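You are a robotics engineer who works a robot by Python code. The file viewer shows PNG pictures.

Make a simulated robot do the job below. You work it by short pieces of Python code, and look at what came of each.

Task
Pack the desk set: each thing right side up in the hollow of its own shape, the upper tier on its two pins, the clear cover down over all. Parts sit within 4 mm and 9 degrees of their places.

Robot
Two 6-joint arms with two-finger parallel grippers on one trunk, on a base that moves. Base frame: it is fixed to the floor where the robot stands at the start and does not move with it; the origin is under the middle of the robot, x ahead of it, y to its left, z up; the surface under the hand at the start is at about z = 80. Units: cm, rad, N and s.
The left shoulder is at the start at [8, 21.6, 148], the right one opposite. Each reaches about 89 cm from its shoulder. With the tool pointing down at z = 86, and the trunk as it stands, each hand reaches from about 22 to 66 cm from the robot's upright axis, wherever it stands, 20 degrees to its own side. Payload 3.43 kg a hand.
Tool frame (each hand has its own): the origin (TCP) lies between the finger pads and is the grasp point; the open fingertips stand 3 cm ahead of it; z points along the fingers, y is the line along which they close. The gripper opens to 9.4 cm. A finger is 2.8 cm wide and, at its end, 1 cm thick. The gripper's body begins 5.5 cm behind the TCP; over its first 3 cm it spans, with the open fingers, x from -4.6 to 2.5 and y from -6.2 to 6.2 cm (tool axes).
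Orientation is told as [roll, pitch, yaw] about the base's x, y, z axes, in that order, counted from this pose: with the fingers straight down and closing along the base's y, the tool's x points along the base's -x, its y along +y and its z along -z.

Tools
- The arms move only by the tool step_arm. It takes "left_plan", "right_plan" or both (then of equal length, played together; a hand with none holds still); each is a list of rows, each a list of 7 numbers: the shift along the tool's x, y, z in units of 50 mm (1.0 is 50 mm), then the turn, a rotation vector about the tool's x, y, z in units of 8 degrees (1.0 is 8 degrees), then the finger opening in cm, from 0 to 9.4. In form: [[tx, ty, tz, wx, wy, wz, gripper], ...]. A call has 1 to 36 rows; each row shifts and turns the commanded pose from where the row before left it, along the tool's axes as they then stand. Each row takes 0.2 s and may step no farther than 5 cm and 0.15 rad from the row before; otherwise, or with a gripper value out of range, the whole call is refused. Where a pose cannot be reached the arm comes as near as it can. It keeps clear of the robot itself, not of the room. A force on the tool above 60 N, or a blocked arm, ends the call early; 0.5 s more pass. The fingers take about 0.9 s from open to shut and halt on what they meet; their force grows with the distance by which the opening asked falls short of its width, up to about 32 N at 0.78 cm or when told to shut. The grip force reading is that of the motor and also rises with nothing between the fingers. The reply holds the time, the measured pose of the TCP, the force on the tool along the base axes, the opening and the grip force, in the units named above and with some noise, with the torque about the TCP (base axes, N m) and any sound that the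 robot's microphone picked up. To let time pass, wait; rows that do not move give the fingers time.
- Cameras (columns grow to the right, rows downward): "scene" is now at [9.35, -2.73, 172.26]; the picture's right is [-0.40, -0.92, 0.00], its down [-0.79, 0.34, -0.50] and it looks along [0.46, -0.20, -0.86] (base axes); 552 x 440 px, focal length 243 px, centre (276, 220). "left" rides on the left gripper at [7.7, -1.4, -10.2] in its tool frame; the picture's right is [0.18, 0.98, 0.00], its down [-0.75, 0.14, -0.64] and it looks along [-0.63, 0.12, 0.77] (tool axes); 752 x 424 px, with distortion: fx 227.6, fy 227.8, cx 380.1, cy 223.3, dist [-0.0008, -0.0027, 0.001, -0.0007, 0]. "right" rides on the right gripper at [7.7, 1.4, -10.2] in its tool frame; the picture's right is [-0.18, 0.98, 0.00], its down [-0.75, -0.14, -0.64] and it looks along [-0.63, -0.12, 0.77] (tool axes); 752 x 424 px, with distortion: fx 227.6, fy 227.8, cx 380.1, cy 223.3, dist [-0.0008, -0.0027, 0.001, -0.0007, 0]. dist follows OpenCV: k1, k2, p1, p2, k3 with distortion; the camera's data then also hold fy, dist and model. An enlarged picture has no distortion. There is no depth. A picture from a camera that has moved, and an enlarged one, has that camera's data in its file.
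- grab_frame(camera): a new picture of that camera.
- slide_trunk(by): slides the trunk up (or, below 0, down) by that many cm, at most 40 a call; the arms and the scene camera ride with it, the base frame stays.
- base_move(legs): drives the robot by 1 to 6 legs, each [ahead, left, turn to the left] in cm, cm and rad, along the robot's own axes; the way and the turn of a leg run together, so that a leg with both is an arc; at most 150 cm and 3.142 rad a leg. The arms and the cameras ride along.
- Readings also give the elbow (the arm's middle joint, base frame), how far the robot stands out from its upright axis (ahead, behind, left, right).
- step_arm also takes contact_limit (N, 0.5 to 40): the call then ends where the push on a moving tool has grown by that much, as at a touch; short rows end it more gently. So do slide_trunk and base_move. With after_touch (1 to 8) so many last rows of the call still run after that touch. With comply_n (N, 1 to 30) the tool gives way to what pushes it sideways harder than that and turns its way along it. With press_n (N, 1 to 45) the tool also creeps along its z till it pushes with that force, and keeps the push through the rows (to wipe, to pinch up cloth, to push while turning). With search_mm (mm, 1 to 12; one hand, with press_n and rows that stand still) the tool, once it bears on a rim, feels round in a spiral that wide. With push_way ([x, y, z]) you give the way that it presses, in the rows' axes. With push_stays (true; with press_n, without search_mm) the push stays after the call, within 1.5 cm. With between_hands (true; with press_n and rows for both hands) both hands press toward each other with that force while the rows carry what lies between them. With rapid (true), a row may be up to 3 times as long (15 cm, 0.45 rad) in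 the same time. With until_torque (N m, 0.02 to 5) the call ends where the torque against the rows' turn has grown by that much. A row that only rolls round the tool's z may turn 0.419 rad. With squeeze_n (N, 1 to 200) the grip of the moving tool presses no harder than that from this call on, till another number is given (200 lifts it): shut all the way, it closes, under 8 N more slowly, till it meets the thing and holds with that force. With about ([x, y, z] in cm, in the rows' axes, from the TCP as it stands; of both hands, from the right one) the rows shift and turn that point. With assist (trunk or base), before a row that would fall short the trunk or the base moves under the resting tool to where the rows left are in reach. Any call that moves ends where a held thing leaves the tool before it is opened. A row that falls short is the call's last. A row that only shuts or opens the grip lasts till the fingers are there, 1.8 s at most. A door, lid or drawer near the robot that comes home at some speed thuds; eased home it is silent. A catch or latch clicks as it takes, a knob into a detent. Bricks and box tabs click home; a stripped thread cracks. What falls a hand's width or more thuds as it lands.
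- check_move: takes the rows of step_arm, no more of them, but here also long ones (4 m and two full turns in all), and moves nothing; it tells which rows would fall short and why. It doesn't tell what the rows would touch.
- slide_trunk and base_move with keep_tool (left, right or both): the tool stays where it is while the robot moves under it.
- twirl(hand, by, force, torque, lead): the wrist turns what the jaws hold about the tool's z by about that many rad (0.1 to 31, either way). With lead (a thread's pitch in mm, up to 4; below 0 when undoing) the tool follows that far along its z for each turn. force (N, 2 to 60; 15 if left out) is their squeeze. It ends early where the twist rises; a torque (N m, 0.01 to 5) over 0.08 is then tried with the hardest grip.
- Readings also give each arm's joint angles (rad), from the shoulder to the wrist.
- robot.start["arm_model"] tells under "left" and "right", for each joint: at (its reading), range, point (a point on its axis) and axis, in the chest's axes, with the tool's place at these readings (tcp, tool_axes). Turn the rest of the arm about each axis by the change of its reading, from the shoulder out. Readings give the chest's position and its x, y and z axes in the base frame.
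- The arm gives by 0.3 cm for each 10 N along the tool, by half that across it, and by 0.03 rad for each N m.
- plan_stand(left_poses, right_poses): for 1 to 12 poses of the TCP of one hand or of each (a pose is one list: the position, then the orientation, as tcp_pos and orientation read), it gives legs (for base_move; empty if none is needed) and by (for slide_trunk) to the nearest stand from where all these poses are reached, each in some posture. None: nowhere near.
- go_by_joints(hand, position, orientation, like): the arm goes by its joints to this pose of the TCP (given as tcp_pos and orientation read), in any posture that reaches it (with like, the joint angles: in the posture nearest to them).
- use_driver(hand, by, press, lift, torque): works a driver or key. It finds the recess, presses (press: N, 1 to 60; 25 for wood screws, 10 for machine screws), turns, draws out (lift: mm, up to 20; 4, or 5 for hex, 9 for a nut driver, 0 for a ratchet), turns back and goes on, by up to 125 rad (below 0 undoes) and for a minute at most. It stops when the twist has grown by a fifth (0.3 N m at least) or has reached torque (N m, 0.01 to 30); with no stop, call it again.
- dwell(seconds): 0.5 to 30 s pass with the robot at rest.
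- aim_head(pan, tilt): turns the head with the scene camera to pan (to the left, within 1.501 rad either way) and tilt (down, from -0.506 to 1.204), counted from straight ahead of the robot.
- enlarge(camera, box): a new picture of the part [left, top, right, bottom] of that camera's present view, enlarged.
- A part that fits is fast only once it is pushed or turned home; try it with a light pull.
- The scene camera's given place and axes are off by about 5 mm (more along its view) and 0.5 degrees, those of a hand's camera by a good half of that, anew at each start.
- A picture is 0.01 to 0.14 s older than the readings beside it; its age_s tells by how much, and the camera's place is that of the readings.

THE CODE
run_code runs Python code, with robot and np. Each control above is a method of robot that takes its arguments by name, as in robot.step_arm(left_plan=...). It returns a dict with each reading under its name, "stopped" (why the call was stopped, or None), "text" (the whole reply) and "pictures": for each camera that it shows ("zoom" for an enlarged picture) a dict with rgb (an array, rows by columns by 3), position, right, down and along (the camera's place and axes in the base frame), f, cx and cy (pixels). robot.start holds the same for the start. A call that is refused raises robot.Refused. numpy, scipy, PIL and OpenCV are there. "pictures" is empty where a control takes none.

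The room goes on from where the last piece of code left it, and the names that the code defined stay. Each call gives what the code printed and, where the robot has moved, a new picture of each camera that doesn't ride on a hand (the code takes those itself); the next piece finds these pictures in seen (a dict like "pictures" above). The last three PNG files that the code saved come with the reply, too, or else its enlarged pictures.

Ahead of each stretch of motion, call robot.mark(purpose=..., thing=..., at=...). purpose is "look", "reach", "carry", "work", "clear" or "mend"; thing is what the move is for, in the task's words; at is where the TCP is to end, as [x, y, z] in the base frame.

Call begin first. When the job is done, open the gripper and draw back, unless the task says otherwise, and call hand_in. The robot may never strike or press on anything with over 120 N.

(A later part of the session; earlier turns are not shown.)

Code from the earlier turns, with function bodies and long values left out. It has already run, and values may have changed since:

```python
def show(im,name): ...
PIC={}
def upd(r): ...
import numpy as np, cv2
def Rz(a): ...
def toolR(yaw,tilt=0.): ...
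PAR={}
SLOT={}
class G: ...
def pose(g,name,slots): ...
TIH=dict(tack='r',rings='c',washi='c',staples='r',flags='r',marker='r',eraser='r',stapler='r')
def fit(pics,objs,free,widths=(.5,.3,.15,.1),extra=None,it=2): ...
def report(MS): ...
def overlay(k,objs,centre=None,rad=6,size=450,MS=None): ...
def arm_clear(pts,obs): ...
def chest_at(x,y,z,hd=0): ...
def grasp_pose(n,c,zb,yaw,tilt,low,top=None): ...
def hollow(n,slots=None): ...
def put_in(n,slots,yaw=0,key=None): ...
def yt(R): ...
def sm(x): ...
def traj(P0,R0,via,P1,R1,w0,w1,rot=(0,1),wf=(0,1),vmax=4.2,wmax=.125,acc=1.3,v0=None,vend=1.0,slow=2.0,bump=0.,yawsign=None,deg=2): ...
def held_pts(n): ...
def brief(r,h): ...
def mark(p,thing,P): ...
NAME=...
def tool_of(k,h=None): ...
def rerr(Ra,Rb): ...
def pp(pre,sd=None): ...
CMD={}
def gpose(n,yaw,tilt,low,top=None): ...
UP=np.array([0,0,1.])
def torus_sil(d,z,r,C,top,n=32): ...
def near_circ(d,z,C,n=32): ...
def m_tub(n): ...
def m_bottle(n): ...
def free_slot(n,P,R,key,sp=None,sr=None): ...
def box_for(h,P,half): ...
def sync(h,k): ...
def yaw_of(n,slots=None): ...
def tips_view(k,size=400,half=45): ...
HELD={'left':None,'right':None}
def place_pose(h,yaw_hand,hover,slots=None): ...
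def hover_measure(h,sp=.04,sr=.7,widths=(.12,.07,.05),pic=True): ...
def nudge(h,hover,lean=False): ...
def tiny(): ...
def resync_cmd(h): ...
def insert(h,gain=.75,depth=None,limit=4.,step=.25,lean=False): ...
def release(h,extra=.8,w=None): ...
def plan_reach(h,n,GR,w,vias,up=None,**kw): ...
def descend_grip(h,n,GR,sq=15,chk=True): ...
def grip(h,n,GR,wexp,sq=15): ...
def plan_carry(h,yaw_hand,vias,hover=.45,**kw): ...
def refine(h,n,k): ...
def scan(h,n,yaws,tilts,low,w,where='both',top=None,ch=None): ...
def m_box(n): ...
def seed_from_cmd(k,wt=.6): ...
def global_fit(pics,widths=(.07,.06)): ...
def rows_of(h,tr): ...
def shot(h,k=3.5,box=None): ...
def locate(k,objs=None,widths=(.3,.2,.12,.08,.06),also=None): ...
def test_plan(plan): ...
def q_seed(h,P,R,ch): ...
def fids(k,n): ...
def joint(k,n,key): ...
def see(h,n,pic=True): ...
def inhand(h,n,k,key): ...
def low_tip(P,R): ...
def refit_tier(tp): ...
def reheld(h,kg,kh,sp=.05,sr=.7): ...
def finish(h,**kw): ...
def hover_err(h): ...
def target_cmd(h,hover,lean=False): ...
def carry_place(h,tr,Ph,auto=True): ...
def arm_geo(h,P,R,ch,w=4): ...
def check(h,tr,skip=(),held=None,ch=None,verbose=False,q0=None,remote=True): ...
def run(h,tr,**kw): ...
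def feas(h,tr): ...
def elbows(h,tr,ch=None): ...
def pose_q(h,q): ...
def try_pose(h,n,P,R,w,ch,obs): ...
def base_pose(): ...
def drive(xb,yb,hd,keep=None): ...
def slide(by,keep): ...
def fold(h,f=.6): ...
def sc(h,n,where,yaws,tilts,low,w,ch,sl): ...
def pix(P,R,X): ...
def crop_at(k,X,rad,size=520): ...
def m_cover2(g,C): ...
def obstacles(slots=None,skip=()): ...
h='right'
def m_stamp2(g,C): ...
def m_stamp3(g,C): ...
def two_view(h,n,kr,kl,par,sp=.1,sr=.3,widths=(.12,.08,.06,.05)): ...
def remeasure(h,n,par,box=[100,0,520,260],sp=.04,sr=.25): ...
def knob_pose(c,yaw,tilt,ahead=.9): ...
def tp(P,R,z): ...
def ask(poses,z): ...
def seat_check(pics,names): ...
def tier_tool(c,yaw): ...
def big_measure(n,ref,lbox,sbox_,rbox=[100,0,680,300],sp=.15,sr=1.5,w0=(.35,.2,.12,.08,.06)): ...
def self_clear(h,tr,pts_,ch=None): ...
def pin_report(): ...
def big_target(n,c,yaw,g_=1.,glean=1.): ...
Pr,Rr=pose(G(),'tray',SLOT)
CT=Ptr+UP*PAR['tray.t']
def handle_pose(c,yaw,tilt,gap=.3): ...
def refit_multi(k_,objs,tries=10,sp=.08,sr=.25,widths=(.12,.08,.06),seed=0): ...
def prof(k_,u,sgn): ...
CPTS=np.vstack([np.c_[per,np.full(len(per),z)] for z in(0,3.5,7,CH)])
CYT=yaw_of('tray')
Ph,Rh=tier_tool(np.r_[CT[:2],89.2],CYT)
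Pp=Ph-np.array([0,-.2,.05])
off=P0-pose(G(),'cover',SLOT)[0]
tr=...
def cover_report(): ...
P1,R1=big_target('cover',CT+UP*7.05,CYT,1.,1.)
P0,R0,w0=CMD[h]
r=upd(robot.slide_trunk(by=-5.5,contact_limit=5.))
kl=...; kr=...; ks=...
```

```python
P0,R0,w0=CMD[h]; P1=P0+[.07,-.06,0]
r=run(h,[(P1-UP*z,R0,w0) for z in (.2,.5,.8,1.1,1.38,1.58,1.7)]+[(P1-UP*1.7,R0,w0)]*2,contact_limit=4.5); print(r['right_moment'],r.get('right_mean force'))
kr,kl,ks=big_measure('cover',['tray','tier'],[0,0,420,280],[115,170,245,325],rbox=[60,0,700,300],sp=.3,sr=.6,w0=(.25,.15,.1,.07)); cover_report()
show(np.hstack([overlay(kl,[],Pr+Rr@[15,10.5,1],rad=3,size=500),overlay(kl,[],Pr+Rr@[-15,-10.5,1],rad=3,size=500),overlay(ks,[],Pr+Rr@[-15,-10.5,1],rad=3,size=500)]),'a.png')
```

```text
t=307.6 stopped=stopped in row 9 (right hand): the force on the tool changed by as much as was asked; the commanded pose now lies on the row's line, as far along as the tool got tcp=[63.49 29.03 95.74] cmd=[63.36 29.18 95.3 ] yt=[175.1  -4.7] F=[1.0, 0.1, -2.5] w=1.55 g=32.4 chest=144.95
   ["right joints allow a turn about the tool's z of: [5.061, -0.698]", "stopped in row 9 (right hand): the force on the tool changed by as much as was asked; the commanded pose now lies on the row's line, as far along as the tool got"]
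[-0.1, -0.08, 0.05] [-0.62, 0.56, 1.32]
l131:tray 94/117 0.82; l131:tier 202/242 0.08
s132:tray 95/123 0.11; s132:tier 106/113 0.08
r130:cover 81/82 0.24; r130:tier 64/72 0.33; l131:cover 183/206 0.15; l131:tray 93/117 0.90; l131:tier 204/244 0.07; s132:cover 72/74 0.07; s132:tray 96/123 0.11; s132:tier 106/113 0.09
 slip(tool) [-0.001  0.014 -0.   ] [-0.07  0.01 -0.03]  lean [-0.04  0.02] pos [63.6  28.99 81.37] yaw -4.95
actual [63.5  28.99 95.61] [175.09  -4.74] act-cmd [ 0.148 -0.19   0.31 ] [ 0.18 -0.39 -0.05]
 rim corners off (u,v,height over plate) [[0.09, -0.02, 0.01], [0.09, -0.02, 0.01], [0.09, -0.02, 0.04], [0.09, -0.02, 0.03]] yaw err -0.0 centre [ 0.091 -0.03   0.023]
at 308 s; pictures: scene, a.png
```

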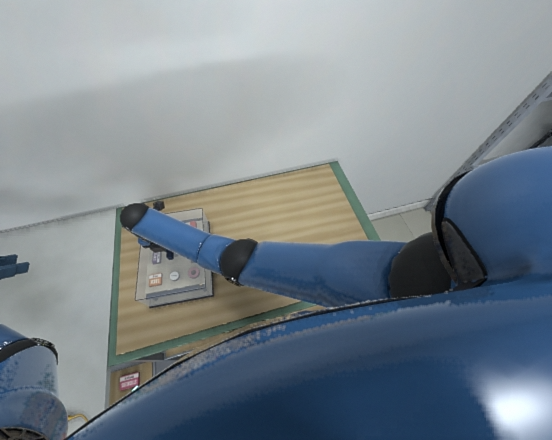

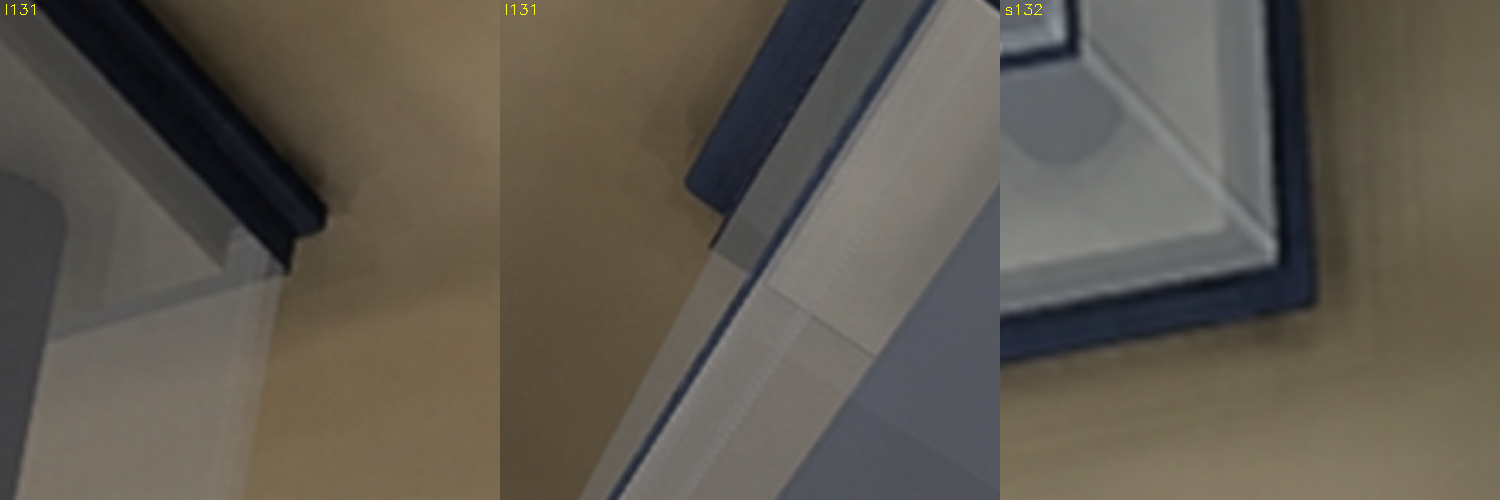

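```python
P0,R0,w0=CMD[h]; P0=P0+UP*.12; mark('clear',NAME['cover'],np.array([77,-3,102.])); r=run(h,[(P0,R0,3.0)]); HELD[h]=None
P,R=pose(G(),'cover',SLOT); SLOT['cover']=free_slot('cover',np.r_[P[:2],CT[2]],Rz(np.radians(yaw_of('cover'))),'cover@on',.15,.4)
Pe=np.array([77,-3,102.]); Re=toolR(128,-5)
tr=traj(P0,R0,[P0+[0,0,1.5],P0+[.3,-.5,5.5],np.array([70.5,15,102.3])],Pe,Re,3.0,6.0,rot=(.25,1),wf=(.3,.9),vmax=4.4,vend=1.3)
check(h,tr); r=run(h,tr)
kl=shot('left',4,[0,0,420,280]); ks=shot('scene',6,[125,190,230,320])
for k_ in(kl,ks): MS,sd=fit([k_],['tier'],lambda x:x.startswith(f'pic.{k_}.'),(.3,.2,.12,.08))
MS,sd=fit([kl,ks],['cover','tier','tray'],lambda x:x.startswith('cover@on.') or x.startswith('tier@on.') or x.startswith(f'pic.{kl}.') or x.startswith(f'pic.{ks}.'),(.12,.08,.06)); report(MS)
cover_report(); pin_report(); seat_check([kl,ks],list(TIH))
show(PIC[kl]['rgb'][::-1,::-1].copy(),'b.png'); show(cv2.resize(PIC[ks]['rgb'],None,fx=1.3,fy=1.3,interpolation=cv2.INTER_CUBIC),'c.png')
```

```text
t=308.4 stopped=None tcp=[63.47 28.95 95.81] cmd=[63.36 29.18 95.42] yt=[175.1  -4.7] F=[-0.3, 0.0, 0.0] w=2.94 g=0.0 chest=144.94
   ["right joints allow a turn about the tool's z of: [5.061, -0.698]"]
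17 rows; ik -0.0 -@0 | mg 0.15 j5@12 | ext 2.9 -@0 | fing 0.99 cover@0 | body 6 -@0 | arm 14.5 wall@16 | other 21.19 arm@1
t=312.3 stopped=None tcp=[ 77.04  -3.36 102.61] cmd=[ 77.  -3. 102.] yt=[128.13  -5.21] F=[-0.2, -0.1, 0.3] w=5.94 g=0.0 chest=144.93
   ["right joints allow a turn about the tool's z of: [4.887, -0.873]"]
l133:cover 212/225 0.15; l133:tier 204/245 0.07; l133:tray 100/117 0.70; s134:cover 161/162 0.13; s134:tier 236/260 0.09; s134:tray 150/193 0.11
 rim corners off (u,v,height over plate) [[-0.02, -0.08, -0.04], [-0.01, -0.08, -0.03], [-0.02, -0.09, -0.01], [-0.01, -0.09, -0.0]] yaw err -0.02 centre [-0.022 -0.088 -0.019]
 hole - pin tip [-0.036 -0.021 -2.057]
 hole - pin tip [-0.01  -0.08  -2.035]
 corners over posts [np.float64(-0.04), np.float64(-0.03), np.float64(-0.02), np.float64(-0.01)] yaw err -0.12 centre [-0.004 -0.041]
tack     dx +0.02 dy -0.06 dz +0.02 lean +0.1 +0.2 yaw +0.5 pts 102 res 0.11
rings    dx +0.01 dy -0.04 dz +0.01 lean +0.1 +0.1 yaw -0.0 pts 78 res 0.15
washi    dx +0.07 dy +0.02 dz +0.01 lean +0.0 +0.1 yaw +0.0 pts 136 res 0.06
staples  dx +0.02 dy +0.00 dz +0.02 lean -0.1 +0.1 yaw +0.0 pts 93 res 0.09
flags    dx +0.06 dy -0.01 dz +0.03 lean +0.4 -0.0 yaw -0.2 pts 92 res 0.08
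marker   dx +0.05 dy -0.05 dz -0.06 lean -0.1 +0.7 yaw +0.0 pts 31 res 0.16
eraser   dx -0.07 dy +0.02 dz +0.02 lean +0.7 +0.1 yaw -0.1 pts 101 res 0.19
stapler  dx -0.05 dy -0.07 dz +0.04 lean -0.8 +1.0 yaw -0.2 pts 59 res 0.43
at 312 s; pictures: scene, b.png, c.png
```

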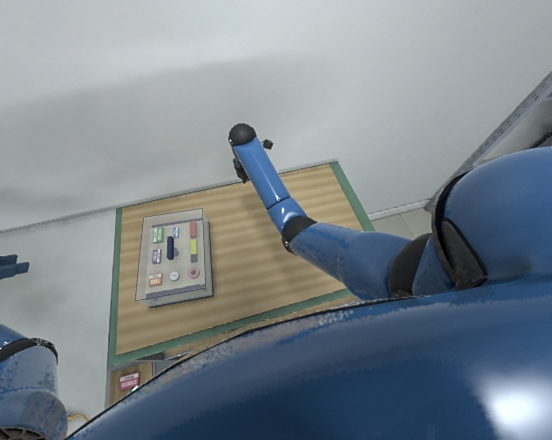

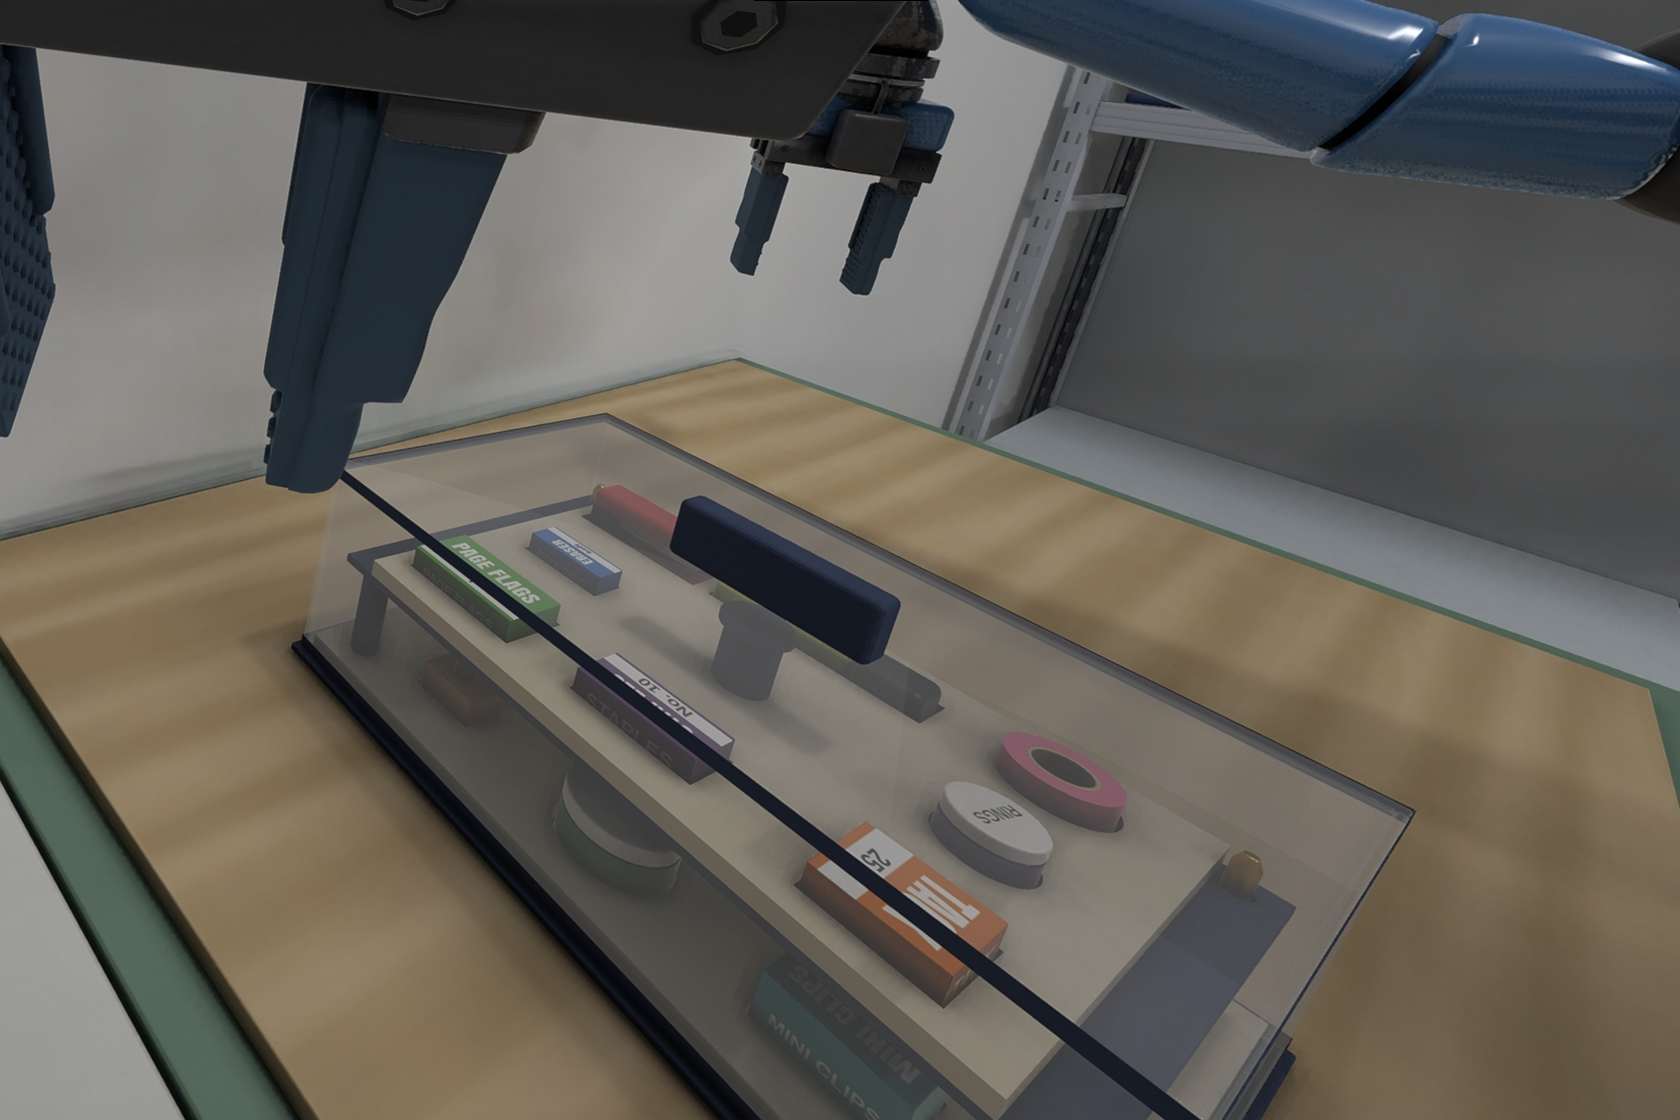

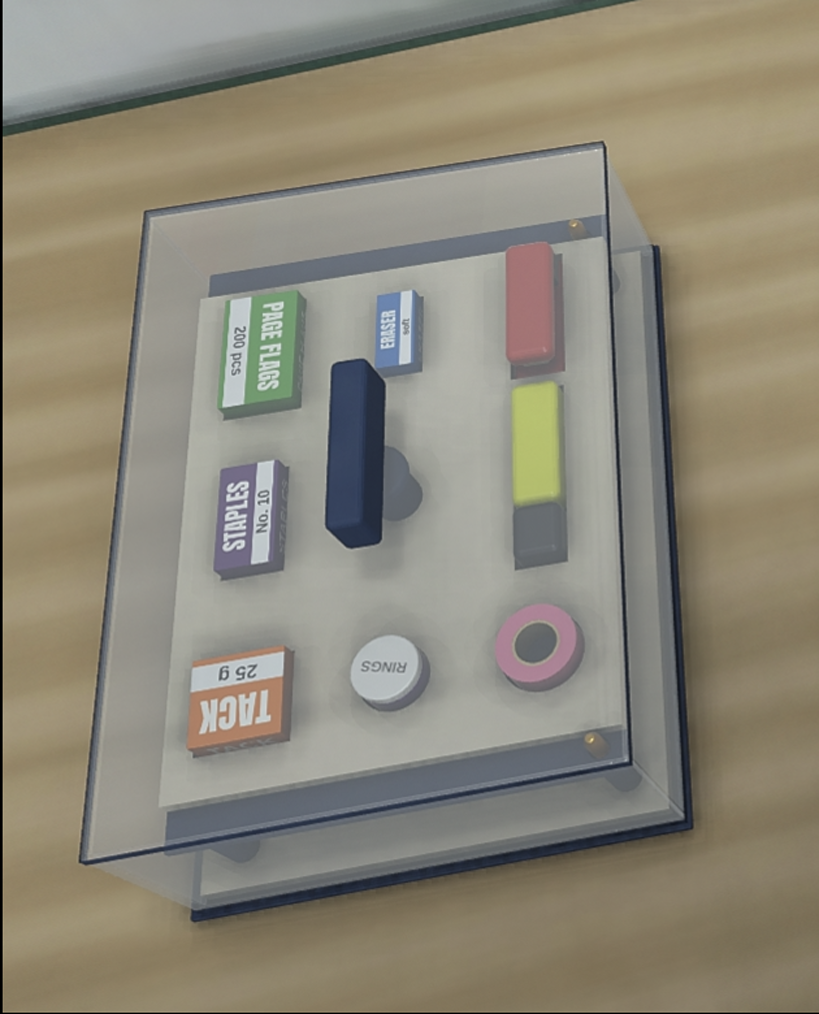

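Request:
hand_in()

```text
Handed in.
```

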